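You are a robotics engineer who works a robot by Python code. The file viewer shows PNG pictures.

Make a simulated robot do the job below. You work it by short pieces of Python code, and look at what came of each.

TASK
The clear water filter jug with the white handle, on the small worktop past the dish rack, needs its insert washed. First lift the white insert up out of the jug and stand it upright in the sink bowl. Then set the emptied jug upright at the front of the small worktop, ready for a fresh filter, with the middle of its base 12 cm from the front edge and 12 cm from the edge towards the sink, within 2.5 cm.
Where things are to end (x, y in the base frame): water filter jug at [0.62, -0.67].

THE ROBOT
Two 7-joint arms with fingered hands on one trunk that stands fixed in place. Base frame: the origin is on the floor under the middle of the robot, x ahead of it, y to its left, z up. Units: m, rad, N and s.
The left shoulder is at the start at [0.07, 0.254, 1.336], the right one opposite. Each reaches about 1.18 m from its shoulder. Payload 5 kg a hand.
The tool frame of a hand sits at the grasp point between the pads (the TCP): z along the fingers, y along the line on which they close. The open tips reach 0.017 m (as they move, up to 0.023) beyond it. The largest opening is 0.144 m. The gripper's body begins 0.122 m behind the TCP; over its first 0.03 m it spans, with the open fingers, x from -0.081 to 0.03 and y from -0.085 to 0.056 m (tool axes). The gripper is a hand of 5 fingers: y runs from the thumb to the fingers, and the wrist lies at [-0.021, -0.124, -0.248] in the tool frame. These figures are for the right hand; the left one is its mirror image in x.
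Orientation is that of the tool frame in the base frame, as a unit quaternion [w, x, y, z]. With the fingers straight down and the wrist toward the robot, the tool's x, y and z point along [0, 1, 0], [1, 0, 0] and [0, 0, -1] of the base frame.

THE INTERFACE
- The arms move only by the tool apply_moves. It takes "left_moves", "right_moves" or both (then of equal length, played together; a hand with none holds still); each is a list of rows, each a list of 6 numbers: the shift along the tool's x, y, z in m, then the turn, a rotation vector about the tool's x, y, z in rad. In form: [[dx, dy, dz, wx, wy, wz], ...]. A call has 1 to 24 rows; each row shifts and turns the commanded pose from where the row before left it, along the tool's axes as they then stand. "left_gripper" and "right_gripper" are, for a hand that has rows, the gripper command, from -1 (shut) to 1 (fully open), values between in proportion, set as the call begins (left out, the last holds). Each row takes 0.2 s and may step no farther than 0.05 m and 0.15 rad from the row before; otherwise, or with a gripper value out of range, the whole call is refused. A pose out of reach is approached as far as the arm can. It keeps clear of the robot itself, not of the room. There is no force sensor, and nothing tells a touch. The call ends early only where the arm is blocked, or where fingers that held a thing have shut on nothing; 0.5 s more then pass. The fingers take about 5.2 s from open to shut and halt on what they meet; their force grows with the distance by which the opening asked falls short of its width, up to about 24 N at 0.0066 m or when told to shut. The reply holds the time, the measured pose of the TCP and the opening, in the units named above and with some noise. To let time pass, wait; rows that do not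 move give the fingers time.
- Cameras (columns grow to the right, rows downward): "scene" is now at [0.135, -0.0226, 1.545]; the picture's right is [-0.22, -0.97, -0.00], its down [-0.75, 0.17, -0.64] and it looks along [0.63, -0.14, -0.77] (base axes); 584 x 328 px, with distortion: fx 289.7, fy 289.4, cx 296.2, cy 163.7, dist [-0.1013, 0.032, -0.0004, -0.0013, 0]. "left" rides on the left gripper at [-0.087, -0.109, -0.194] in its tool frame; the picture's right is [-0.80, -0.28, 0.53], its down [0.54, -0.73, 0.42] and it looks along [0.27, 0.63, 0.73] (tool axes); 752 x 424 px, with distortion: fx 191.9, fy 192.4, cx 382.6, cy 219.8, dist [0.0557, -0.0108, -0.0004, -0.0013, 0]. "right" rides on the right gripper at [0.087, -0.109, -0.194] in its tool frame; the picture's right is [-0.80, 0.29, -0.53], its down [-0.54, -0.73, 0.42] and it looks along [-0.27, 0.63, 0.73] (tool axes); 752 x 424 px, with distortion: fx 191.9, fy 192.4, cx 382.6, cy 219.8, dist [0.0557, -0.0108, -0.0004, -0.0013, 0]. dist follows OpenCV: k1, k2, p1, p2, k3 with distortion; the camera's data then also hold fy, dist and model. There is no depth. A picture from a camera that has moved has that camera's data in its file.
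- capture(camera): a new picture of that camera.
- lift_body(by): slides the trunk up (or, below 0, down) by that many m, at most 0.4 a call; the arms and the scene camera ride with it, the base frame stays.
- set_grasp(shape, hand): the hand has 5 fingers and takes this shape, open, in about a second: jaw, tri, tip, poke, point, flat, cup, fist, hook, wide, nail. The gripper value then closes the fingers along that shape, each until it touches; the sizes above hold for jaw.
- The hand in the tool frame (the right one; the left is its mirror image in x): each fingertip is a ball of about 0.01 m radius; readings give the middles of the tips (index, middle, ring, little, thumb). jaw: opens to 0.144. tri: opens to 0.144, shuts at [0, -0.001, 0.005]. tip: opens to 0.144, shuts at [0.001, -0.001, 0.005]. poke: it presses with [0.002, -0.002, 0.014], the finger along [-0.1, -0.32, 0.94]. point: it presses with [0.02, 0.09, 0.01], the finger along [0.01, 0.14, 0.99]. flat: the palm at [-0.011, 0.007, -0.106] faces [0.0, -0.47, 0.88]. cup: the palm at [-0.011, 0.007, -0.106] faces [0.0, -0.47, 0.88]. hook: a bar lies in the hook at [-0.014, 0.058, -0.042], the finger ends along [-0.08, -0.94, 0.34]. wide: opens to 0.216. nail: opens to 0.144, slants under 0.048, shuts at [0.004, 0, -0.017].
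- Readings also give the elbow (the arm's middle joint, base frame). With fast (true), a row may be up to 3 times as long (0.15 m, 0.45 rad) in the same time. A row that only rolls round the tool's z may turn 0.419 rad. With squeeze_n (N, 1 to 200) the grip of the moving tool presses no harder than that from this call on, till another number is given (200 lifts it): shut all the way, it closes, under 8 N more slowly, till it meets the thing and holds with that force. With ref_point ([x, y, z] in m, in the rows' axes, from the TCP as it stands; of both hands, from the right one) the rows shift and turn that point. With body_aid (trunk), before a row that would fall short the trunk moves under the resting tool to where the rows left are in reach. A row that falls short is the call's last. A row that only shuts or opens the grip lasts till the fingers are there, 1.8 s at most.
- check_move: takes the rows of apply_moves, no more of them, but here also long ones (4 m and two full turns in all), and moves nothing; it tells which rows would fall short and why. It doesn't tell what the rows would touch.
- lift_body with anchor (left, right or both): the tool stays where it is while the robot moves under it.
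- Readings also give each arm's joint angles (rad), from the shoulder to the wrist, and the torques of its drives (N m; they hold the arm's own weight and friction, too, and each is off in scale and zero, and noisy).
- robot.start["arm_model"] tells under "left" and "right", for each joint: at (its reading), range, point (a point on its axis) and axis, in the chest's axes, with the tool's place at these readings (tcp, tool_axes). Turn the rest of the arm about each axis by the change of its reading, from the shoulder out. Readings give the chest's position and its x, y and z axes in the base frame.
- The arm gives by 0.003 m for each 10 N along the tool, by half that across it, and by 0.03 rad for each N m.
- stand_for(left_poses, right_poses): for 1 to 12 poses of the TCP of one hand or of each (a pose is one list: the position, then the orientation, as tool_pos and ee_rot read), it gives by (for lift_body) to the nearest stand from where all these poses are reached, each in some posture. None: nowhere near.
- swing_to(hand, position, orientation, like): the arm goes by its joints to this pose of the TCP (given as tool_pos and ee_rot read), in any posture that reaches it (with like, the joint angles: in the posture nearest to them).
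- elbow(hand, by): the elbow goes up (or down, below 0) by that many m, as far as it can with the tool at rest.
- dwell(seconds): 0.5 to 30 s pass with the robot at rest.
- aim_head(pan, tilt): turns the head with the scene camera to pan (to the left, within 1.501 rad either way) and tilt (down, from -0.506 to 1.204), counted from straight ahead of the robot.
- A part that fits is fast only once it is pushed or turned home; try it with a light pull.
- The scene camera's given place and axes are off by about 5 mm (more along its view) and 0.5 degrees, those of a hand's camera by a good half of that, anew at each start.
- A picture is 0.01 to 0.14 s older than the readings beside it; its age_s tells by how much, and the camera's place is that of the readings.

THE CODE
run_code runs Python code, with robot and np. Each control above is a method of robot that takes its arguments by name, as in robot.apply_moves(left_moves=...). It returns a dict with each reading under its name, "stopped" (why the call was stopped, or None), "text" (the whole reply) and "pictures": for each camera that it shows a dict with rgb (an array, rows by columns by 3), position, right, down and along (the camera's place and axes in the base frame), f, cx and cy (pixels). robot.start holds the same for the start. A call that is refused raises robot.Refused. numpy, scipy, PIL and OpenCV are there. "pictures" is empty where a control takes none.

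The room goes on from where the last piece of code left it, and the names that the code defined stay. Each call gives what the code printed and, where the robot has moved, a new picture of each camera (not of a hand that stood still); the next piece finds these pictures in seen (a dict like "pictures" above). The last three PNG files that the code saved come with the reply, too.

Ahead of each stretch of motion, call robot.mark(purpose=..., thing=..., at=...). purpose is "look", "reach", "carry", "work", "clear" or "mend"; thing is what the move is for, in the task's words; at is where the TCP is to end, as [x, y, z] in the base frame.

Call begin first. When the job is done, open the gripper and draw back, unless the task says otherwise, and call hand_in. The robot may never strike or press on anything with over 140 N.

Request:
begin()

```text
The code runs in /workdir/runs/start0.
time_s: 0.0
left_tool_pos: [0.8195, -0.157, 1.2553]
left_ee_rot: [-0.001, 0.707, 0.707, 0.0]
left_grip_width: 0.1434
left_shape: jaw
left_fingertips: [[-0.0093, 0.0807, 0.0051], [0.0165, 0.0822, 0.0053], [0.0386, 0.0835, 0.0006], [0.0617, 0.0797, -0.0259], [-0.0006, -0.083, 0.0019]]
left_joint angles: [1.297, -0.148, -0.733, 1.346, 0.344, -1.913, 0.806]
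left_joint torques: [45.2, -4.62, 10.08, 12.8, -0.88, 1.03, -0.37]
left_elbow: [0.5175, 0.1585, 1.2374]
right_tool_pos: [0.5082, -0.659, 1.2095]
right_ee_rot: [0.0, 0.707, 0.707, 0.0]
right_grip_width: 0.1437
right_shape: jaw
right_fingertips: [[0.0085, 0.0808, 0.0047], [-0.016, 0.0814, 0.0061], [-0.0389, 0.0829, -0.0001], [-0.0605, 0.0802, -0.0263], [0.0004, -0.0839, 0.0033]]
right_joint angles: [0.094, 2.569, -0.759, 2.023, 0.086, 0.344, 2.145]
right_joint torques: [12.32, 28.74, 5.61, -15.8, 0.42, -1.63, -0.13]
right_elbow: [0.0579, -0.5295, 1.715]
trunk travel left (down, up): [-0.434, 0.506]
chest position: [0.0063, -0.0043, 1.3349]
chest axes: [[1.0, -0.0004, -0.0049], [0.0004, 1.0, 0.0032], [0.0049, -0.0032, 1.0]]
head pan, tilt: [-0.223, 0.869]
at 0 s; pictures: scene, right, left
```

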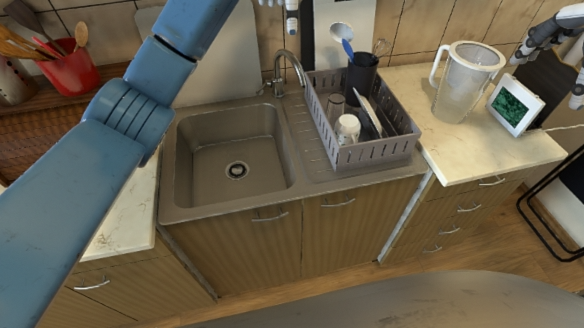

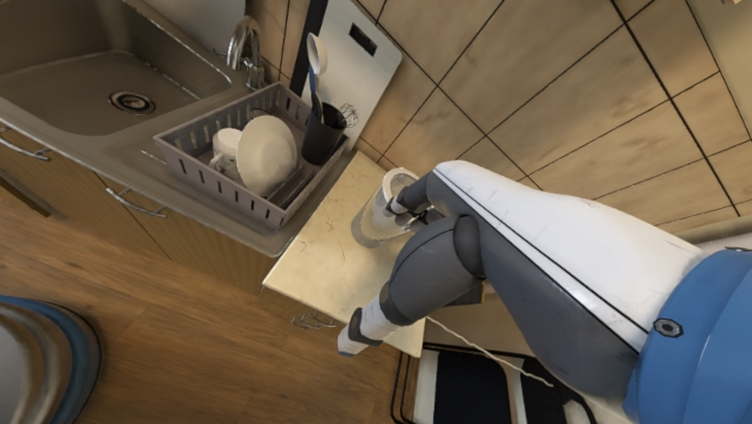

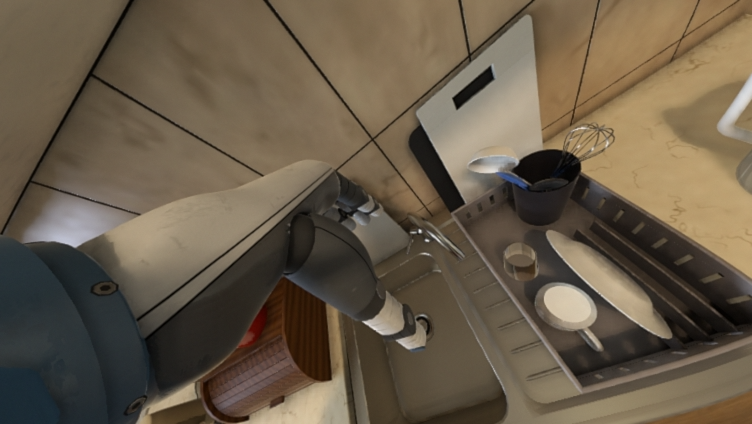

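```python
import cv2, json
from PIL import Image
s=robot.start
print(s.keys())
for k,v in s.items():
    if k not in('pictures','text'): print(k,v)
for c,p in s['pictures'].items():
    print(c,{k:(v if k!='rgb' else v.shape) for k,v in p.items()})
def up(p,name,box=None,k=3):
    im=p['rgb']
    if box: im=im[box[1]:box[3],box[0]:box[2]]
    im=cv2.resize(im,None,fx=k,fy=k,interpolation=cv2.INTER_CUBIC)
    Image.fromarray(im).save(name)
up(s['pictures']['scene'],'a.png',(400,10,584,200),6)
up(s['pictures']['right'],'b.png',(250,130,500,380),4)
up(s['pictures']['scene'],'c.png',None,2.5)
```

```text
dict_keys(['stopped', 'text', 'time_s', 'left_tool_pos', 'left_ee_rot', 'left_grip_width', 'left_shape', 'left_fingertips', 'left_joint angles', 'left_joint torques', 'left_elbow', 'right_tool_pos', 'right_ee_rot', 'right_grip_width', 'right_shape', 'right_fingertips', 'right_joint angles', 'right_joint torques', 'right_elbow', 'trunk travel left (down, up)', 'chest position', 'chest axes', 'head pan, tilt', 'pictures', 'arm_model'])
stopped None
time_s 0.0
left_tool_pos [0.8195, -0.157, 1.2553]
left_ee_rot [-0.001, 0.707, 0.707, 0.0]
left_grip_width 0.1434
left_shape jaw
left_fingertips [[-0.0093, 0.0807, 0.0051], [0.0165, 0.0822, 0.0053], [0.0386, 0.0835, 0.0006], [0.0617, 0.0797, -0.0259], [-0.0006, -0.083, 0.0019]]
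left_joint angles [1.297, -0.148, -0.733, 1.346, 0.344, -1.913, 0.806]
left_joint torques [45.2, -4.62, 10.08, 12.8, -0.88, 1.03, -0.37]
left_elbow [0.5175, 0.1585, 1.2374]
right_tool_pos [0.5082, -0.659, 1.2095]
right_ee_rot [0.0, 0.707, 0.707, 0.0]
right_grip_width 0.1437
right_shape jaw
right_fingertips [[0.0085, 0.0808, 0.0047], [-0.016, 0.0814, 0.0061], [-0.0389, 0.0829, -0.0001], [-0.0605, 0.0802, -0.0263], [0.0004, -0.0839, 0.0033]]
right_joint angles [0.094, 2.569, -0.759, 2.023, 0.086, 0.344, 2.145]
right_joint torques [12.32, 28.74, 5.61, -15.8, 0.42, -1.63, -0.13]
right_elbow [0.0579, -0.5295, 1.715]
trunk travel left (down, up) [-0.434, 0.506]
chest position [0.0063, -0.0043, 1.3349]
chest axes [[1.0, -0.0004, -0.0049], [0.0004, 1.0, 0.0032], [0.0049, -0.0032, 1.0]]
head pan, tilt [-0.223, 0.869]
arm_model {'left': {'at': [1.29591, -0.14765, -0.73374, 1.34582, 0.34313, -1.91306, 0.80599], 'range': [[-1.15192, 2.96706], [-0.40143, 2.56563], [-2.56563, 2.56563], [0.03491, 2.51327], [-2.86234, 2.86234], [-2.00713, 2.00713], [-3.00197, 3.00197]], 'point': [[0.0635, 0.1759, 0.0002], [0.0635, 0.258, -0.0001], [0.1973, 0.2372, -0.037], [0.5132, 0.1655, -0.0971], [0.5884, 0.0721, -0.0198], [0.6804, -0.1266, 0.176], [0.7139, -0.1268, 0.1324]], 'axis': [[0.0, -1.0, 0.0032], [0.2667, 0.003, 0.9638], [-0.9533, 0.148, 0.2633], [-0.2839, -0.7366, -0.6139], [-0.3132, 0.6763, -0.6667], [-0.5723, -0.6946, -0.4359], [-0.6088, 0.0038, 0.7933]], 'slides': [False, False, False, False, False, False, False], 'tcp': [0.8069, -0.1491, -0.071], 'tool_axes': [[-0.0002, 1.0, -0.005], [1.0, 0.0003, 0.0088], [0.0088, -0.005, -0.9999]]}, 'right': {'at': [0.0939, 2.5686, -0.76009, 2.02249, 0.085, 0.34313, 2.14518], 'range': [[-1.15192, 2.96706], [-0.40143, 2.56563], [-2.56563, 2.56563], [0.03491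, 2.51327], [-2.86234, 2.86234], [-2.00713, 2.00713], [-3.00197, 3.00197]], 'point': [[0.0635, -0.1675, 0.0013], [0.0635, -0.2495, 0.0015], [0.0518, -0.3252, 0.1192], [0.0514, -0.5224, 0.3832], [0.1597, -0.5879, 0.3174], [0.3706, -0.672, 0.1311], [0.4041, -0.6722, 0.0875]], 'axis': [[0.0, -1.0, 0.0032], [-0.9951, -0.0003, -0.0986], [-0.0829, -0.5396, 0.8379], [0.6469, 0.6105, 0.4571], [0.7182, -0.2862, -0.6342], [0.6663, 0.5456, 0.5084], [0.6089, -0.0045, -0.7932]], 'slides': [False, False, False, False, False, False, False], 'tcp': [0.4972, -0.652, -0.1161], 'tool_axes': [[0.0006, 1.0, -0.0052], [1.0, -0.0006, 0.0089], [0.0089, -0.0052, -0.9999]]}}
scene {'position': array([ 0.135 , -0.0226,  1.545 ]), 'right': array([-0.2224, -0.975 , -0.002 ]), 'down': array([-0.7481,  0.1719, -0.6409]), 'along': array([ 0.6252, -0.141 , -0.7676]), 'f': 289.7, 'cx': 296.2, 'cy': 163.7, 'fy': 289.4, 'dist': array([-0.1013,  0.032 , -0.0004, -0.0013,  0.    ]), 'model': 'radial', 'age_s': 0.019, 'rgb': (328, 584, 3)}
right {'position': array([ 0.3999, -0.5728,  1.4033]), 'right': array([ 0.2839, -0.7971,  0.533 ]), 'down': array([-0.7267, -0.5415, -0.4228]), 'along': array([ 0.6256, -0.2673, -0.7329]), 'f': 191.9, 'cx': 382.6, 'cy': 219.8, 'fy': 192.4, 'dist': array([ 0.0557, -0.0108, -0.0004, -0.0013,  0.    ]), 'model': 'radial', 'age_s': 0.036, 'rgb': (424, 752, 3)}
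left {'position': array([ 0.7098, -0.2457,  1.4495]), 'right': array([-0.2857, -0.7955, -0.5343]), 'down': array([-0.7266,  0.5435, -0.4205]), 'along': array([ 0.6249,  0.2681, -0.7333]), 'f': 191.9, 'cx': 382.6, 'cy': 219.8, 'fy': 192.4, 'dist': array([ 0.0557, -0.0108, -0.0004, -0.0013,  0.    ]), 'model': 'radial', 'age_s': 0.034, 'rgb': (424, 752, 3)}
at 0 s; pictures: a.png, b.png, c.png
```

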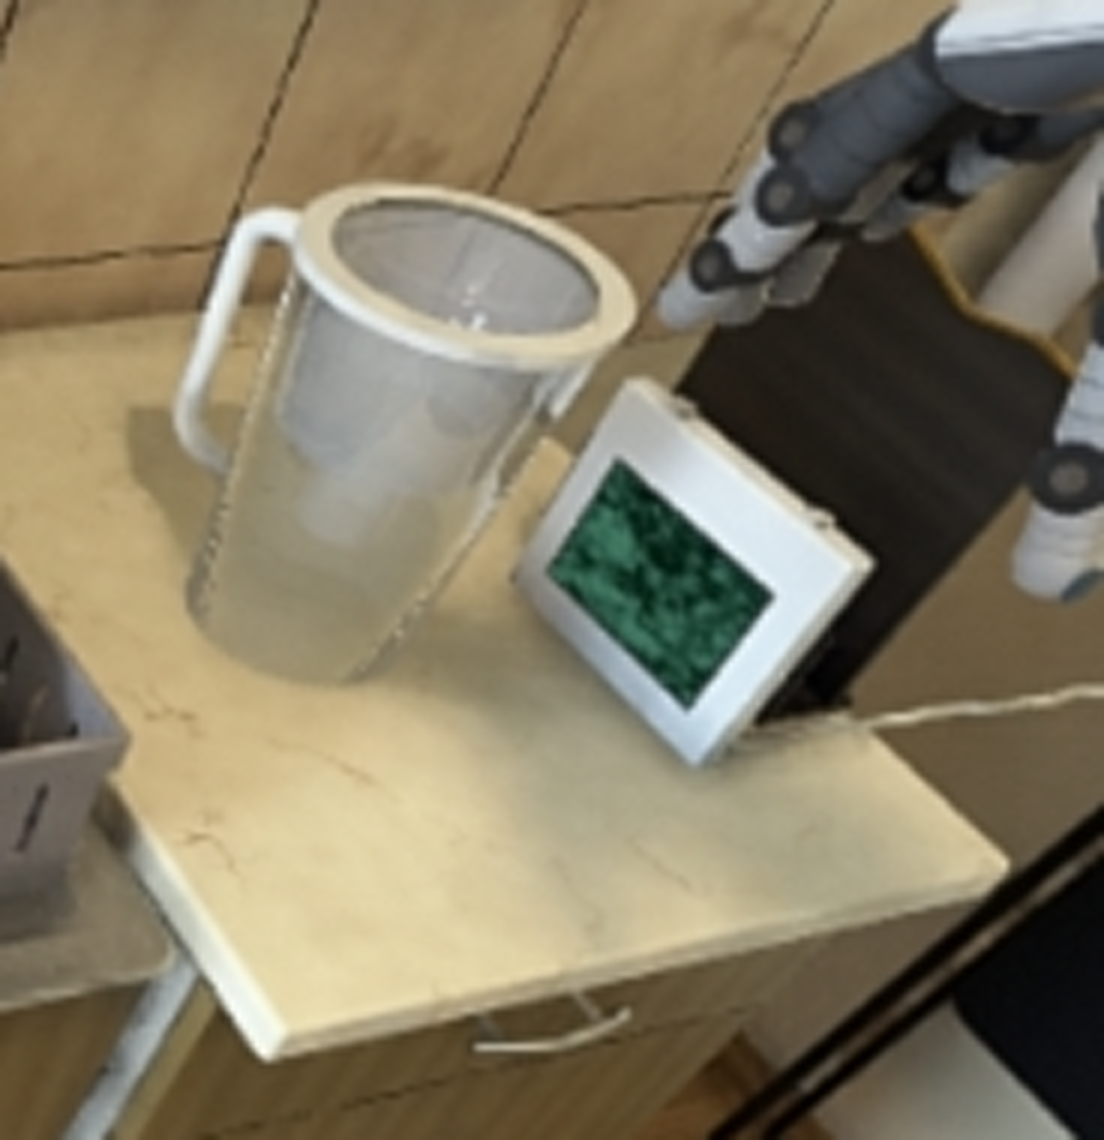

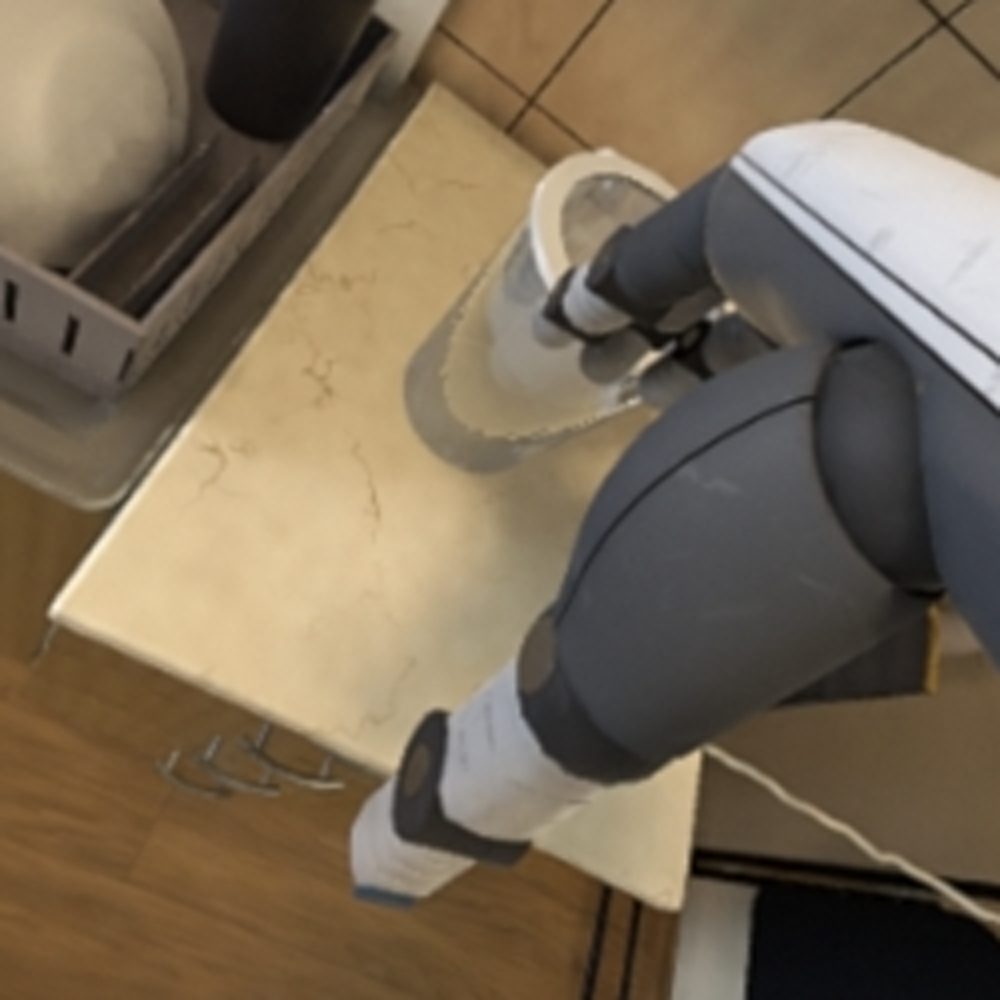

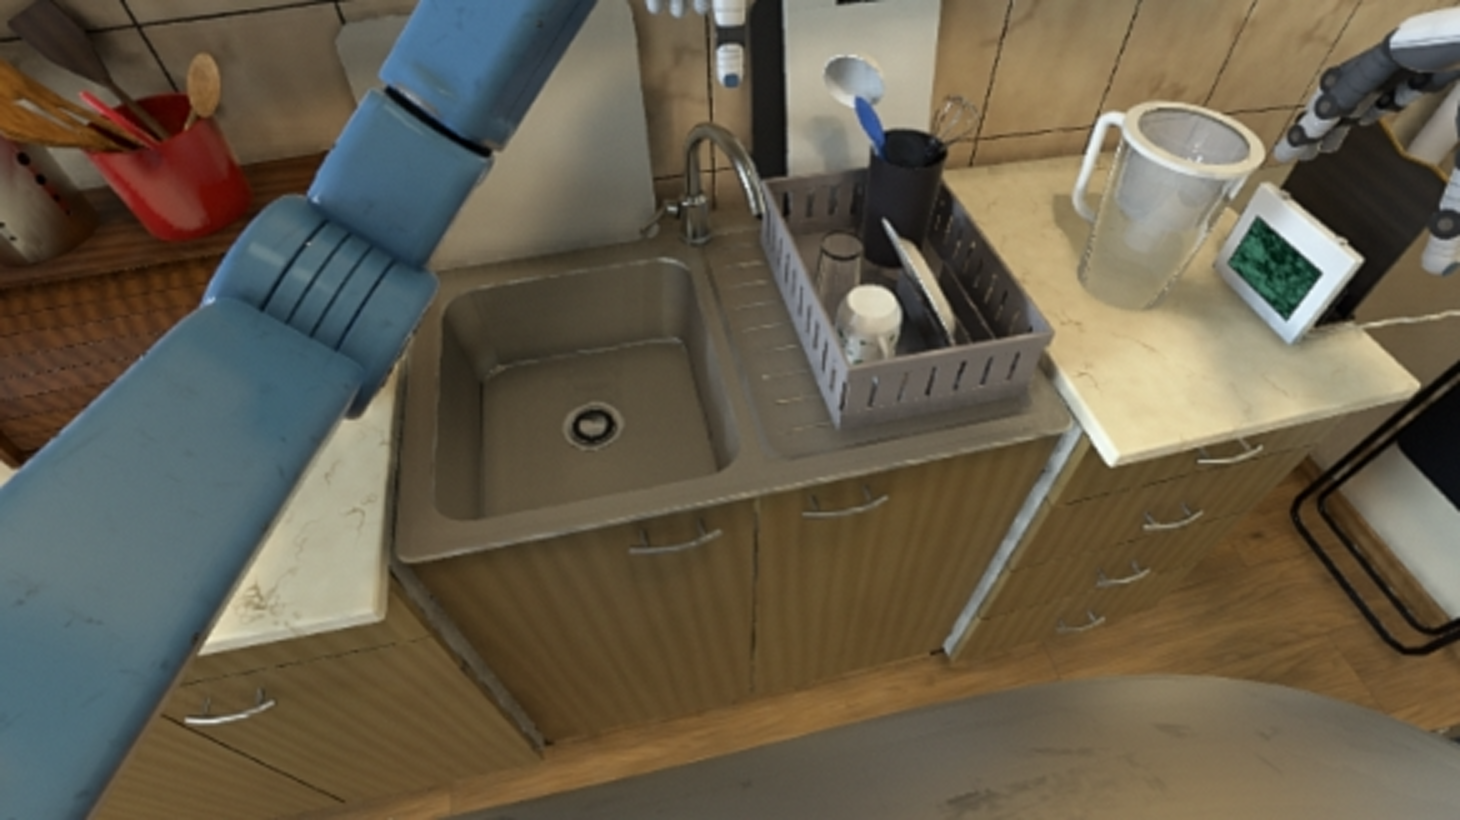

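```python
from scipy.spatial.transform import Rotation as Rot
from scipy.optimize import least_squares
def Kof(p): return np.array([[p['f'],0,p['cx']],[0,p.get('fy',p['f']),p['cy']],[0,0,1.]])
def Rof(p): return np.array([p['right'],p['down'],p['along']]).T
def ray(p,uv):
    x=cv2.undistortPointsIter(np.array(uv,float).reshape(1,1,2),Kof(p),np.array(p['dist']),None,None,(cv2.TERM_CRITERIA_COUNT|cv2.TERM_CRITERIA_EPS,100,1e-9)).ravel()
    d=Rof(p)@np.array([x[0],x[1],1]); return np.array(p['position']),d/np.linalg.norm(d)
def proj(p,P):
    P=np.atleast_2d(np.array(P,float)); c=(P-p['position'])@Rof(p)
    uv,_=cv2.projectPoints(c.reshape(-1,1,3),np.zeros(3),np.zeros(3),Kof(p),np.array(p['dist']))
    return uv.reshape(-1,2)
def onz(p,uv,z):
    o,d=ray(p,uv); return o+d*(z-o[2])/d[2]
def tri(*obs):
    A=np.zeros((3,3));b=np.zeros(3);rs=[ray(p,uv) for p,uv in obs]
    for o,d in rs:
        M=np.eye(3)-np.outer(d,d);A+=M;b+=M@o
    X=np.linalg.solve(A,b)
    return X.round(4),[round(float(np.linalg.norm(np.cross(X-o,d))),4) for o,d in rs]
S0,R0,L0=[s['pictures'][k] for k in('scene','right','left')]
a=lambda x,y:(400+(x+.5)/6-.5,10+(y+.5)/6-.5)
b=lambda x,y:(250+(x+.5)/4-.5,130+(y+.5)/4-.5)
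print('front-left corner',tri((S0,a(283,1032)),(R0,b(55,607))))
print('front-right corner',tri((S0,a(1006,862)),(R0,b(682,908))))
print('rack corner',tri((S0,a(128,742)),(R0,b(140,325))))
print('drain',tri((S0,(237,170)),(R0,(131,102))))
up(L0,'a.png',(552,0,752,250),4)
up(R0,'b.png',(0,0,400,280),3)
up(L0,'c.png',(330,130,752,424),3)
```

```text
front-left corner (array([ 0.5018, -0.5511,  0.89  ]), [0.0042, 0.0042])
front-right corner (array([ 0.498 , -0.9947,  0.9088]), [0.0053, 0.0053])
rack corner (array([ 0.6284, -0.5027,  0.9736]), [0.0024, 0.0024])
drain (array([0.8223, 0.0425, 0.7167]), [0.0052, 0.0052])
at 0 s; pictures: a.png, b.png, c.png
```

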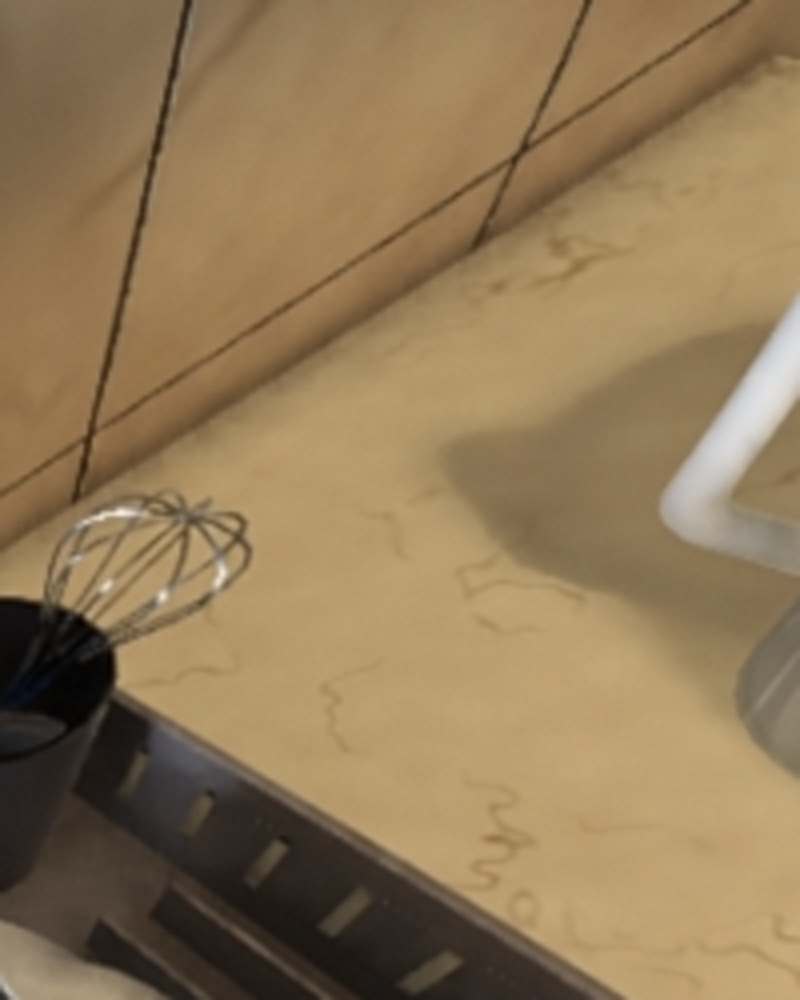

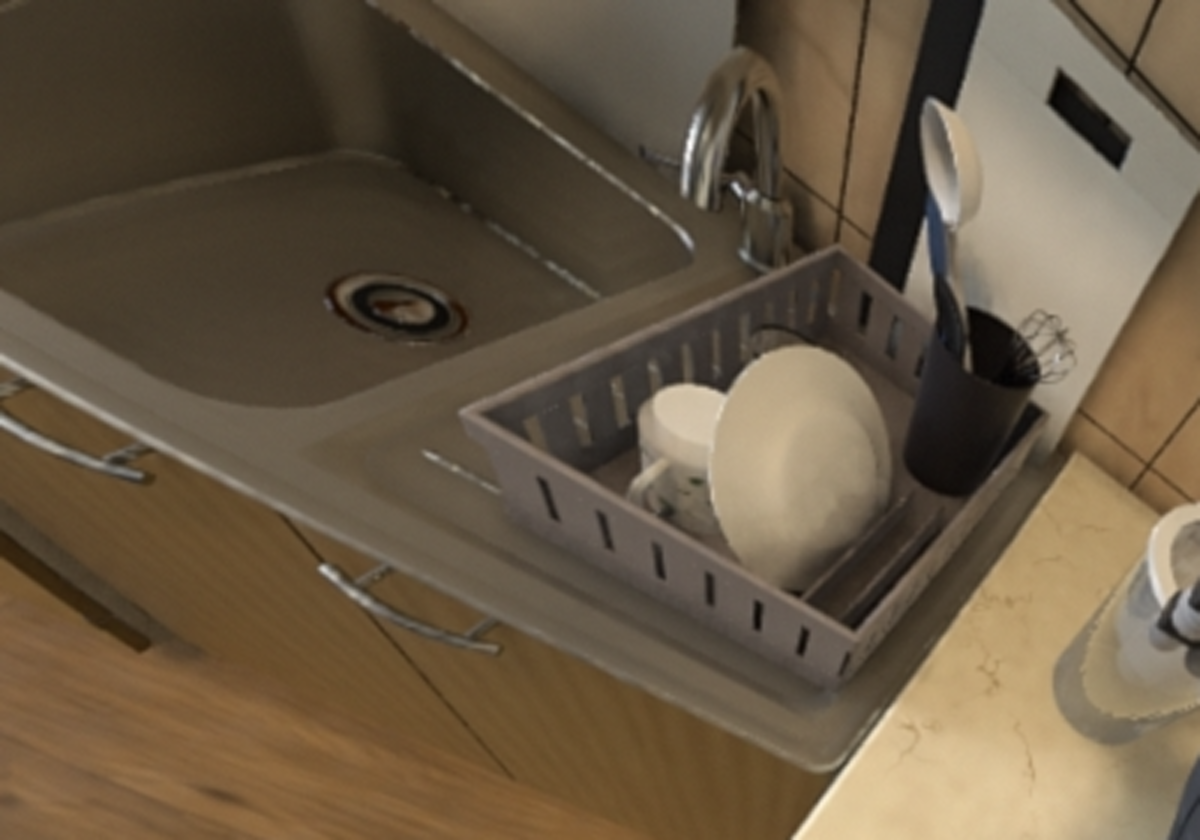

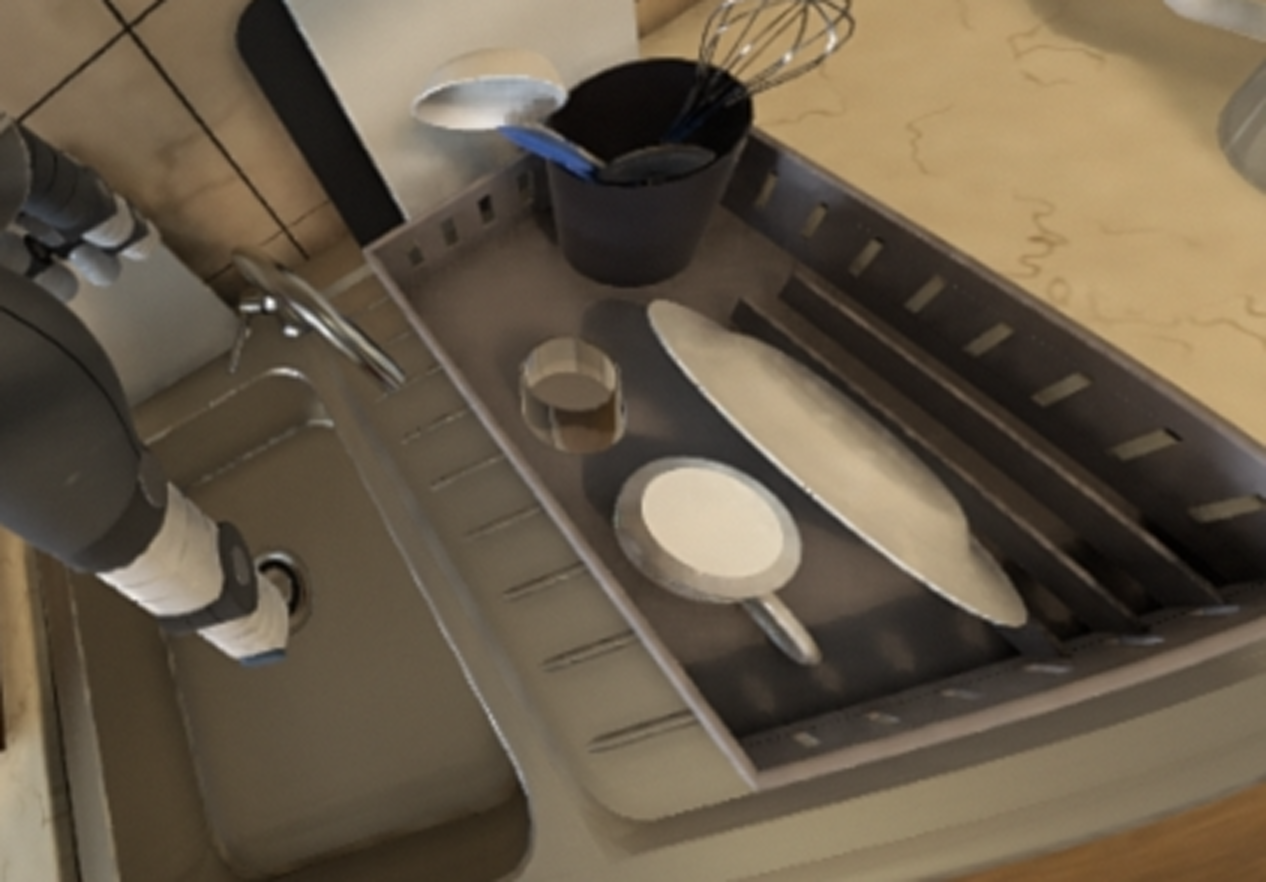

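```python
def cap(c,n=4):
    ps=[robot.capture(camera=c)['pictures'][c] for i in range(n)]
    p=dict(ps[-1]); p['rgb']=np.mean([q['rgb'].astype(float) for q in ps],0).round().astype(np.uint8)
    for k in('position','right','down','along'): p[k]=np.mean([q[k] for q in ps],0)
    return p
S1=cap('scene',6);R1=cap('right',6);L1=cap('left',3)
def grid(p,name,box,k,step=10,pts=None,lines=None,gam=1.0):
    im=p['rgb'][box[1]:box[3],box[0]:box[2]]
    if gam!=1: im=(255*(im/255.)**gam).astype(np.uint8)
    im=np.ascontiguousarray(cv2.resize(im,None,fx=k,fy=k,interpolation=cv2.INTER_LANCZOS4))
    f=lambda u,v:(int(round((u-box[0]+.5)*k-.5)),int(round((v-box[1]+.5)*k-.5)))
    for u in range((box[0]//step+1)*step,box[2],step):
        x=f(u,0)[0]; cv2.line(im,(x,0),(x,8),(255,255,0),1); cv2.putText(im,str(u),(x-12,20),0,0.4,(255,255,0),1)
    for v in range((box[1]//step+1)*step,box[3],step):
        y=f(0,v)[1]; cv2.line(im,(0,y),(8,y),(255,255,0),1); cv2.putText(im,str(v),(10,y+4),0,0.4,(255,255,0),1)
    cols=[(255,0,0),(0,255,0),(0,128,255),(255,0,255),(0,255,255),(255,128,0)]
    if pts is not None:
        for i,P in enumerate(pts):
            for u,v in proj(p,P):
                if abs(u)<3000 and abs(v)<3000: cv2.circle(im,f(u,v),2,cols[i%6],-1)
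    Image.fromarray(im).save(name)
    return lambda x,y:(box[0]+(x+.5)/k-.5,box[1]+(y+.5)/k-.5)
ga=grid(S1,'a.png',(420,30,520,130),11)
gb=grid(R1,'b.png',(340,155,440,255),11)
print(S1['position'],R1['position'])
```

```text
[ 0.135  -0.0226  1.545 ] [ 0.3999 -0.5728  1.4033]
at 0 s; pictures: a.png, b.png
```

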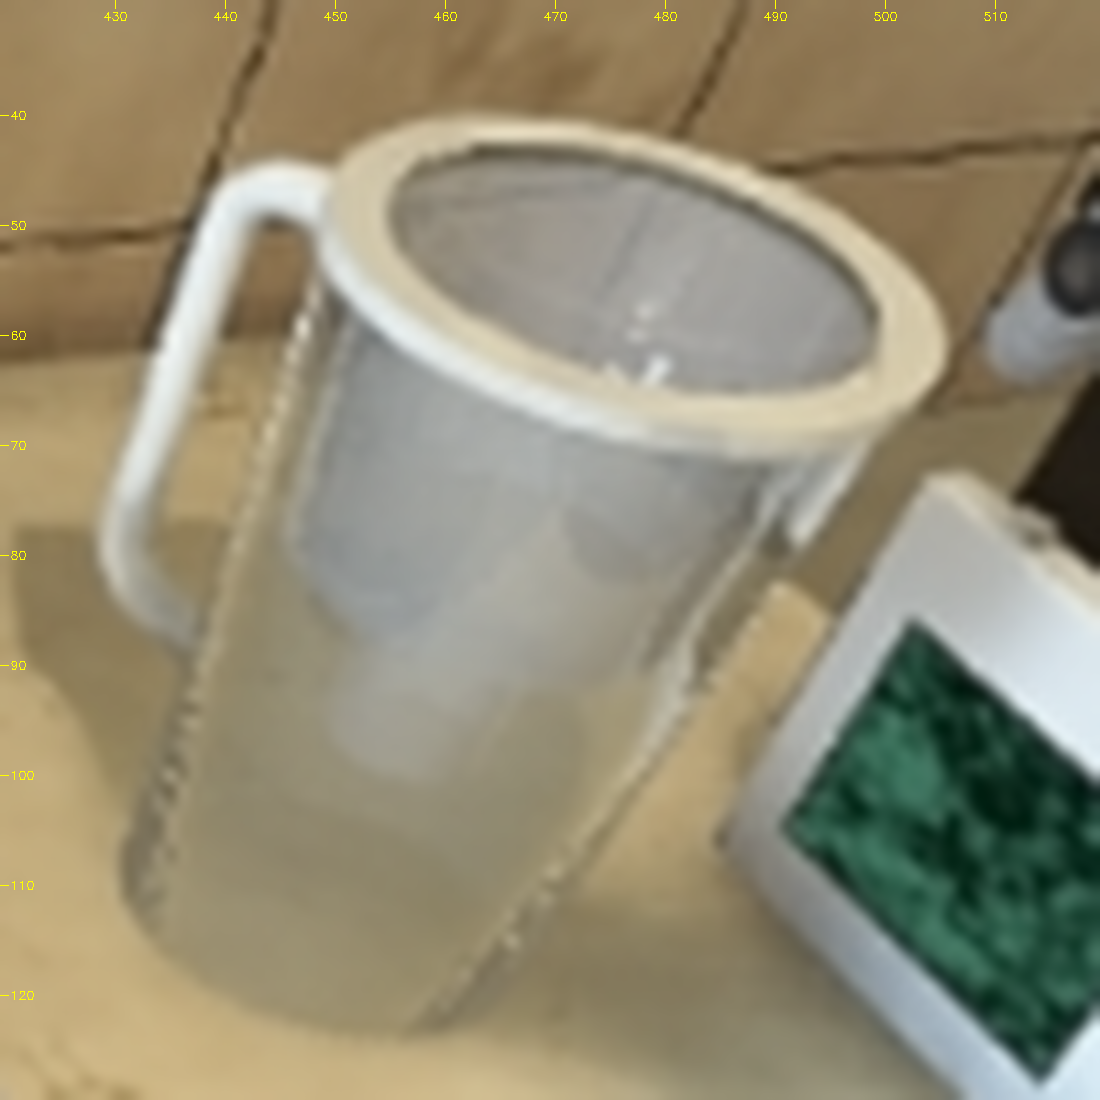

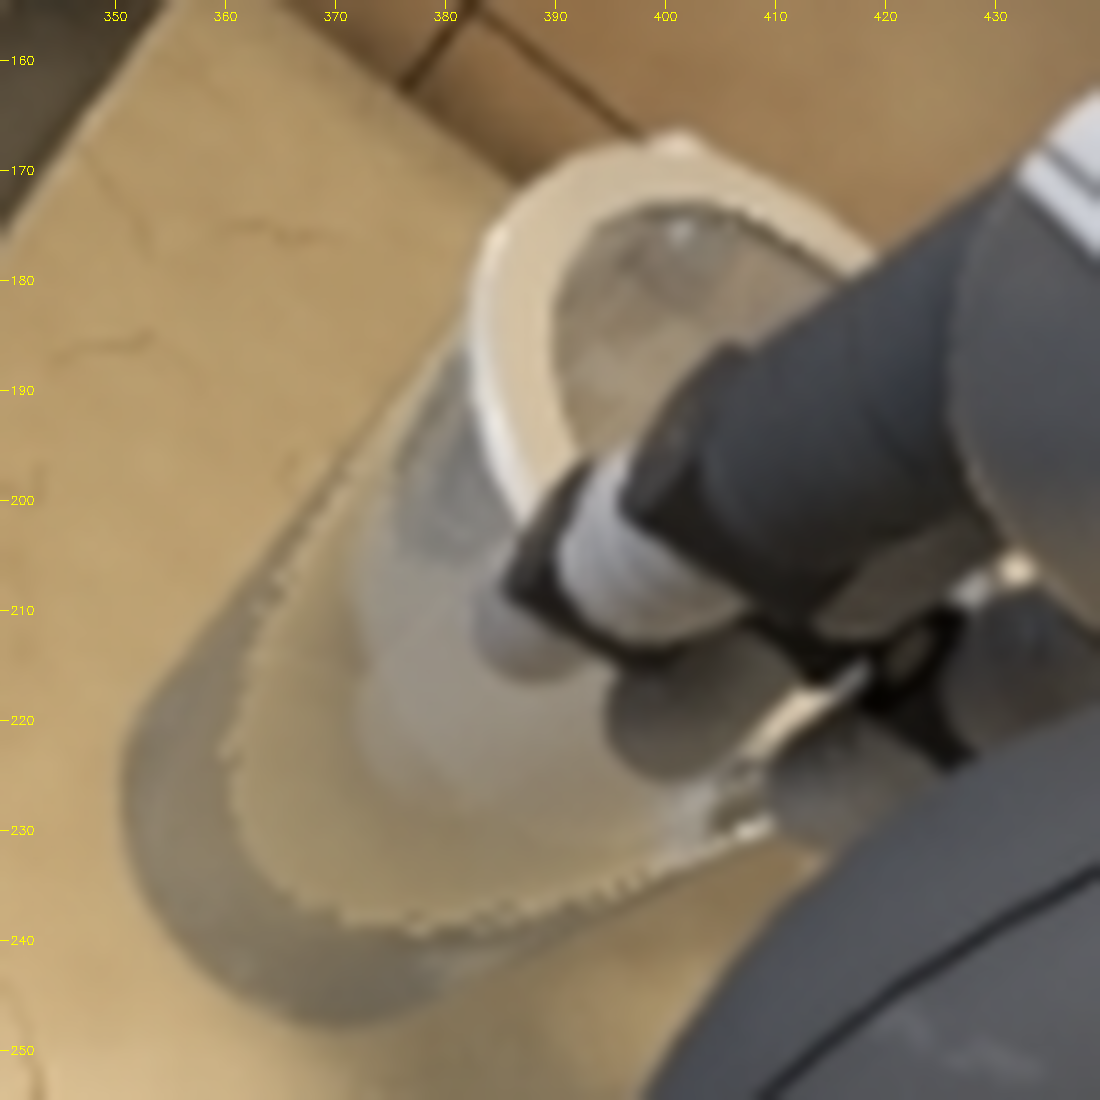

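```python
import matplotlib; matplotlib.use('Agg')
import matplotlib.pyplot as plt
innS=[ga(*q) for q in [(389,210),(402,178),(450,152),(520,143),(600,150),(700,178),(780,216),(840,262),(880,320),(868,362),(820,386),(740,394),(660,388),(580,368),(500,331),(430,280),(400,245)]]
outS=[ga(*q) for q in [(330,200),(345,160),(400,125),(480,112),(580,118),(700,145),(800,187),(880,240),(930,295),(947,345),(930,390),(880,420),(800,435),(700,430),(600,408),(500,366),(420,318),(360,260)]]
innR=[gb(*q) for q in [(578,455),(560,400),(552,330),(565,265),(610,217),(675,200),(740,210),(800,245),(840,277)]]
outR=[gb(*q) for q in [(545,490),(510,410),(492,330),(500,240),(540,180),(600,147),(730,158),(800,195),(870,250)]]
basS=[ga(*q) for q in [(120,870),(130,920),(170,965),(230,1003),(300,1028),(380,1038),(440,1030),(480,1000)]]
basR=[gb(*q) for q in [(135,720),(120,790),(130,870),(170,940),(230,995),(300,1025),(370,1025),(430,1000)]]
basL=[(552+x/4,y/4) for x,y in [(742,665),(736,700),(745,740),(775,768),(798,778)]]
fig,ax=plt.subplots(2,3,figsize=(16,11))
for A,z in zip(ax.ravel(),[1.10,1.11,1.12,1.13,1.14,1.15]):
    for p,pts,st in((S1,innS,'r.-'),(S1,outS,'r.-'),(R1,innR,'b.-'),(R1,outR,'b.-')):
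        P=np.array([onz(p,q,z) for q in pts]);A.plot(P[:,0],P[:,1],st)
    for p,pts,st in((S1,basS,'m.-'),(R1,basR,'c.-'),(L1,basL,'g.-')):
        P=np.array([onz(p,q,0.90) for q in pts]);A.plot(P[:,0],P[:,1],st)
    A.set_aspect('equal');A.set_title(z);A.grid()
plt.tight_layout();plt.savefig('a.png')
```

```text
Traceback (most recent call last):
  File "code4", line 2, in <module>
    import matplotlib; matplotlib.use('Agg')
    ^^^^^^^^^^^^^^^^^
ModuleNotFoundError: No module named 'matplotlib'
at 0 s; pictures: none, as the robot has not moved
```

```python
innS=[ga(*q) for q in [(389,210),(402,178),(450,152),(520,143),(600,150),(700,178),(780,216),(840,262),(880,320),(868,362),(820,386),(740,394),(660,388),(580,368),(500,331),(430,280),(400,245)]]
outS=[ga(*q) for q in [(330,200),(345,160),(400,125),(480,112),(580,118),(700,145),(800,187),(880,240),(930,295),(947,345),(930,390),(880,420),(800,435),(700,430),(600,408),(500,366),(420,318),(360,260)]]
innR=[gb(*q) for q in [(578,455),(560,400),(552,330),(565,265),(610,217),(675,200),(740,210),(800,245),(840,277)]]
outR=[gb(*q) for q in [(545,490),(510,410),(492,330),(500,240),(540,180),(600,147),(730,158),(800,195),(870,250)]]
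basS=[ga(*q) for q in [(120,870),(130,920),(170,965),(230,1003),(300,1028),(380,1038),(440,1030),(480,1000)]]
basR=[gb(*q) for q in [(135,720),(120,790),(130,870),(170,940),(230,995),(300,1025),(370,1025),(430,1000)]]
basL=[(552+x/4,y/4) for x,y in [(742,665),(736,700),(745,740),(775,768),(798,778)]]
def plot(sets,c,half,size=500,title='',step=0.02):
    im=np.full((size,size,3),255,np.uint8)
    f=lambda P:(int(size/2-(P[1]-c[1])/half*size/2),int(size/2-(P[0]-c[0])/half*size/2))
    for x in np.arange(np.ceil((c[0]-half)/step)*step,c[0]+half,step):
        y=f((x,0))[1];cv2.line(im,(0,y),(size,y),(220,220,220));cv2.putText(im,'%.2f'%x,(0,y),0,.35,(0,0,0))
    for y in np.arange(np.ceil((c[1]-half)/step)*step,c[1]+half,step):
        x=f((0,y))[0];cv2.line(im,(x,0),(x,size),(220,220,220));cv2.putText(im,'%.2f'%y,(x-15,size-3),0,.3,(0,0,0))
    for P,col in sets:
        for q in P: cv2.circle(im,f(q),2,col,-1)
    cv2.putText(im,title,(60,20),0,.6,(0,0,0));return im
ims=[]
for z in [1.10,1.11,1.12,1.13,1.14,1.15]:
    sets=[]
    for p,pts,st in((S1,innS,(255,0,0)),(S1,outS,(255,0,0)),(R1,innR,(0,0,255)),(R1,outR,(0,0,255))):
        sets.append(([onz(p,q,z) for q in pts],st))
    for p,pts,st in((S1,basS,(255,0,255)),(R1,basR,(0,200,200)),(L1,basL,(0,160,0))):
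        sets.append(([onz(p,q,.90) for q in pts],st))
    ims.append(plot(sets,(.76,-.75),.14,title=str(z)))
Image.fromarray(np.vstack([np.hstack(ims[:3]),np.hstack(ims[3:])])).save('a.png')
```

```text
at 0 s; pictures: a.png
```

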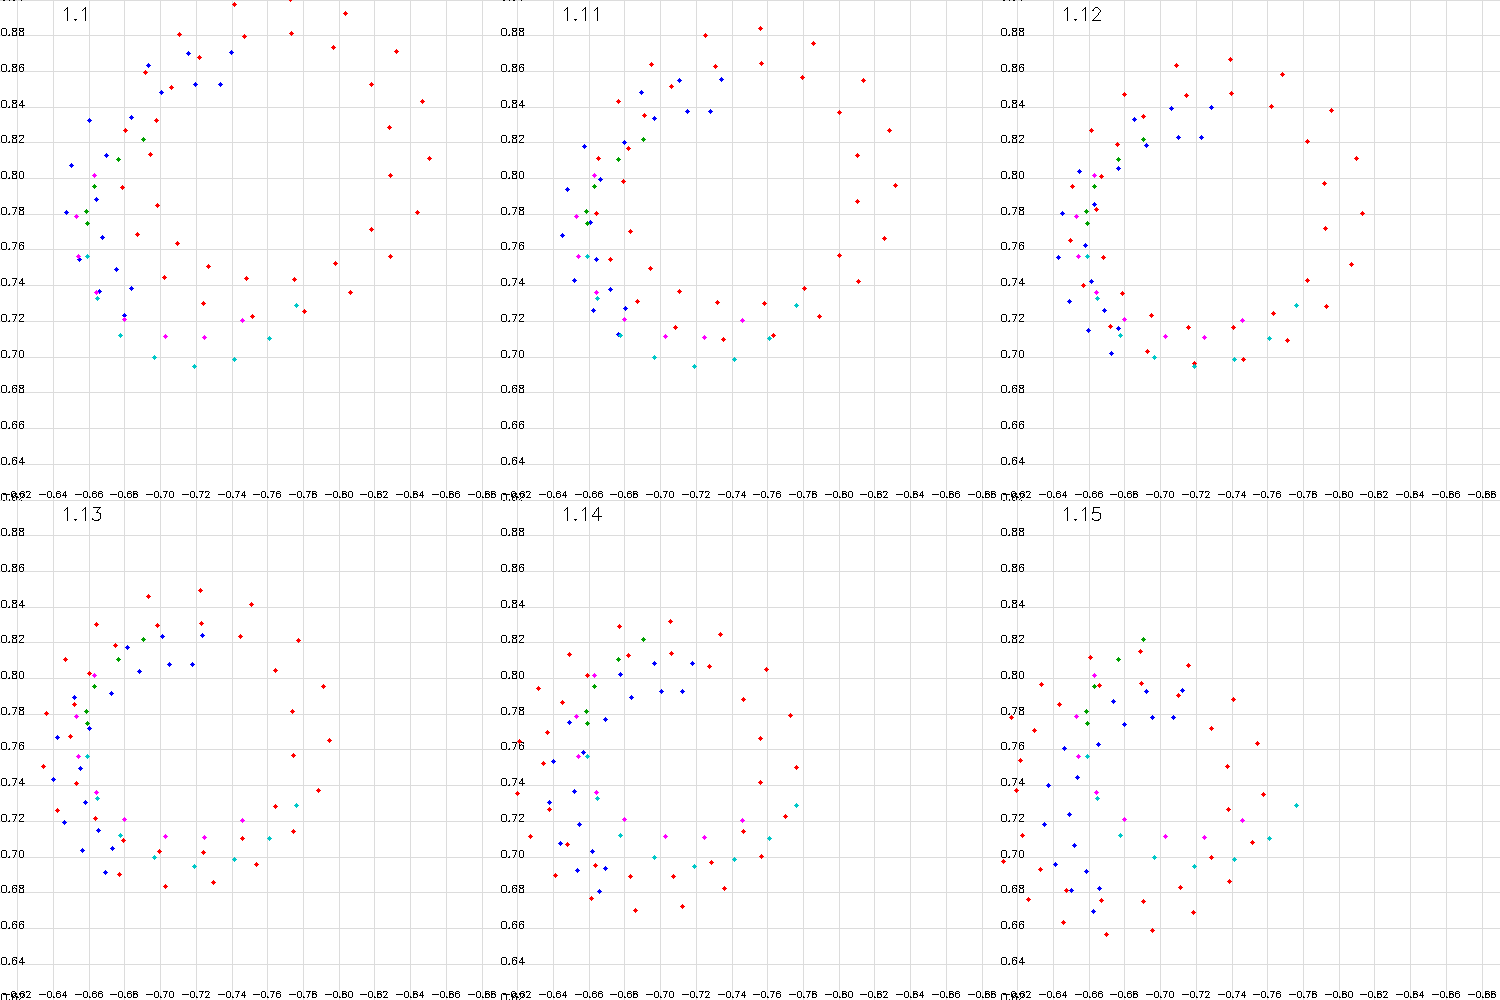

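```python
print('handle top',tri((S1,ga(262,172)),(R1,gb(680,140))))
print('handle low',tri((S1,ga(122,560)),(L1,(552+690/4,510/4))))
robot.mark(purpose='look',thing='water filter jug and its insert',at=s['right_tool_pos'])
r=robot.aim_head(pan=-0.62,tilt=0.36)
print(r['text'])
S2=cap('scene',6)
up(S2,'a.png',None,2.5)
```

```text
handle top (array([ 0.8762, -0.6822,  1.0938]), [0.0062, 0.0062])
handle low (array([ 0.8654, -0.6743,  0.9752]), [0.002, 0.002])
time_s: 1.3
left_tool_pos: [0.8193, -0.1566, 1.2549]
left_ee_rot: [-0.001, 0.707, 0.707, 0.0]
left_grip_width: 0.1434
left_shape: jaw
left_fingertips: [[-0.0093, 0.0807, 0.0051], [0.0165, 0.0822, 0.0053], [0.0386, 0.0835, 0.0006], [0.0617, 0.0797, -0.0259], [-0.0006, -0.083, 0.0019]]
left_joint angles: [1.295, -0.148, -0.735, 1.346, 0.344, -1.915, 0.806]
left_joint torques: [47.13, -3.78, 10.22, 11.94, -0.86, 0.94, -0.39]
left_elbow: [0.5189, 0.1599, 1.2331]
right_tool_pos: [0.5081, -0.6587, 1.2099]
right_ee_rot: [-0.001, 0.707, 0.707, -0.001]
right_grip_width: 0.1437
right_shape: jaw
right_fingertips: [[0.0085, 0.0808, 0.0047], [-0.016, 0.0814, 0.0061], [-0.0389, 0.0829, -0.0001], [-0.0605, 0.0802, -0.0263], [0.0004, -0.0839, 0.0033]]
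right_joint angles: [0.094, 2.569, -0.761, 2.023, 0.086, 0.346, 2.145]
right_joint torques: [11.88, 27.8, 5.73, -15.49, 0.43, -1.63, -0.15]
right_elbow: [0.0588, -0.5268, 1.7142]
trunk travel left (down, up): [-0.434, 0.506]
chest position: [0.0063, -0.0044, 1.3349]
chest axes: [[1.0, 0.0, -0.0048], [0.0, 1.0, 0.0032], [0.0048, -0.0032, 1.0]]
head pan, tilt: [-0.618, 0.36]
at 1 s; pictures: scene, a.png
```

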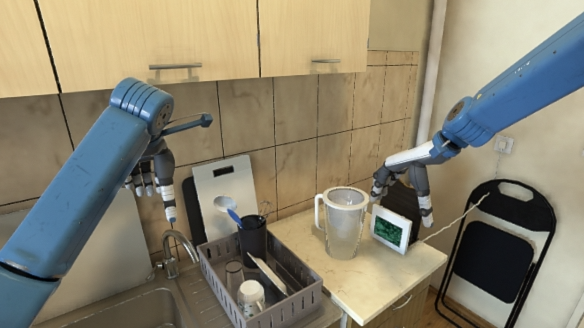

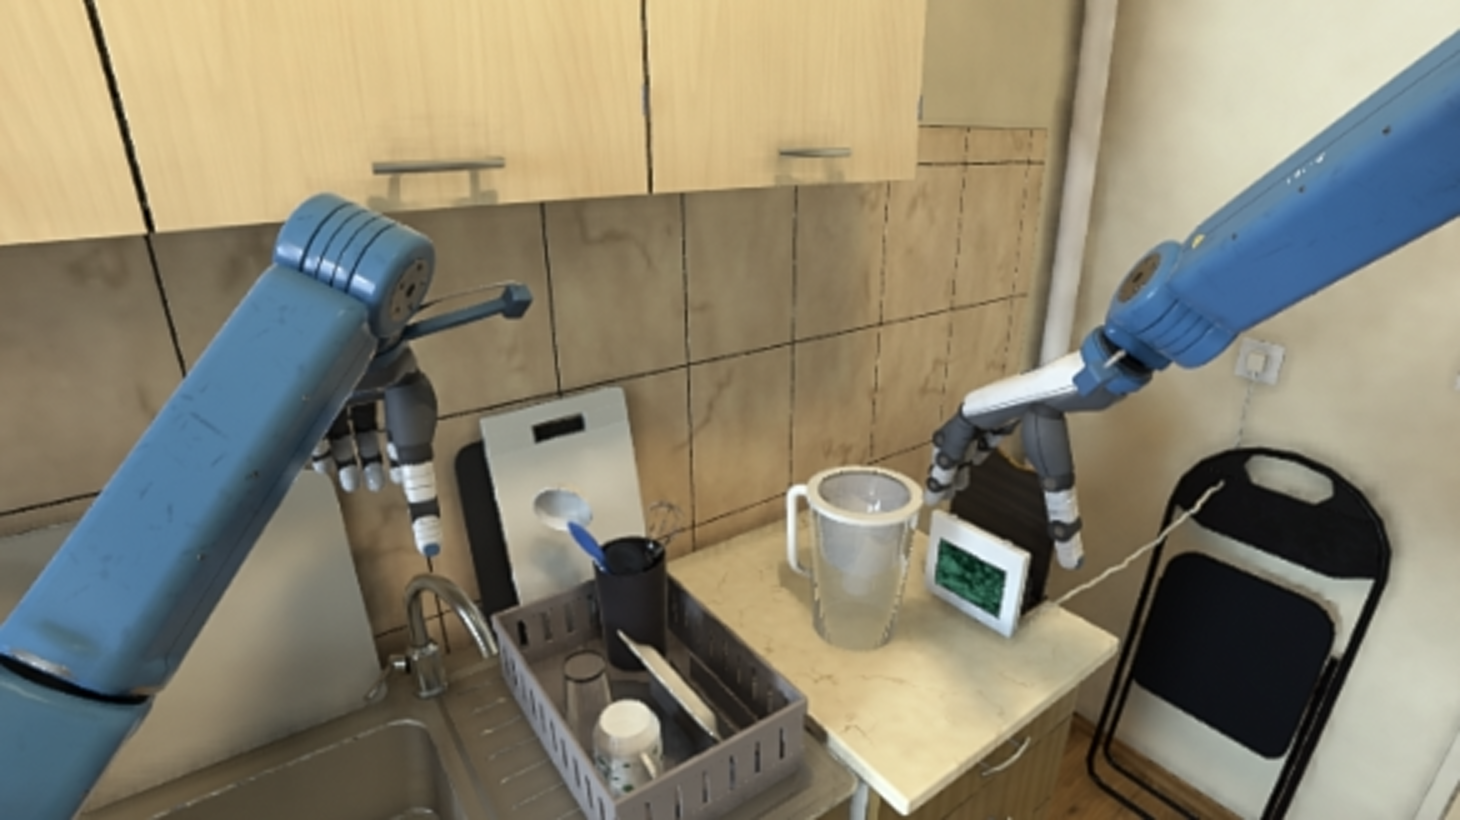

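```python
print(S2['position'])
c=lambda x,y:((x+.5)/2.5-.5,(y+.5)/2.5-.5)
def onx(p,uv,x):
    o,d=ray(p,uv); return (o+d*(x-o[0])/d[0]).round(3)
for q in [(150,233),(651,192),(915,178),(375,168),(503,161),(780,153),(850,152)]:
    print(q,[onx(S2,c(*q),x) for x in (.76,.8,.85)])
print('back-left worktop corner',onz(R0,b(436,83),.9),onz(S2,c(668,562),.9))
print('front-left',onz(S2,c(908,808),.9),'front-right',onz(S2,c(1117,640),.9))
ga2=grid(S2,'a.png',(300,175,390,265),12)
up(L1,'b.png',None,2)
up(R1,'c.png',None,2)
```

```text
[ 0.1362 -0.0609  1.5908]
(150, 233) [array([ 0.76 , -0.009,  1.537]), array([ 0.8  , -0.006,  1.534]), array([ 0.85 , -0.002,  1.53 ])]
(651, 192) [array([ 0.76 , -0.4  ,  1.542]), array([ 0.8  , -0.422,  1.539]), array([ 0.85 , -0.449,  1.535])]
(915, 178) [array([ 0.76 , -0.766,  1.545]), array([ 0.8  , -0.811,  1.542]), array([ 0.85 , -0.867,  1.539])]
(375, 168) [array([ 0.76 , -0.161,  1.573]), array([ 0.8  , -0.167,  1.572]), array([ 0.85 , -0.175,  1.57 ])]
(503, 161) [array([ 0.76 , -0.262,  1.574]), array([ 0.8  , -0.274,  1.573]), array([ 0.85 , -0.29 ,  1.572])]
(780, 153) [array([ 0.76 , -0.554,  1.575]), array([ 0.8  , -0.586,  1.574]), array([ 0.85 , -0.625,  1.573])]
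(850, 152) [array([ 0.76 , -0.655,  1.576]), array([ 0.8  , -0.693,  1.575]), array([ 0.85 , -0.74 ,  1.574])]
back-left worktop corner [ 1.06090714 -0.55332876  0.9       ] [ 1.08198993 -0.57802204  0.9       ]
front-left [ 0.49098391 -0.54112759  0.9       ] front-right [ 0.50247411 -1.00854348  0.9       ]
at 1 s; pictures: a.png, b.png, c.png
```

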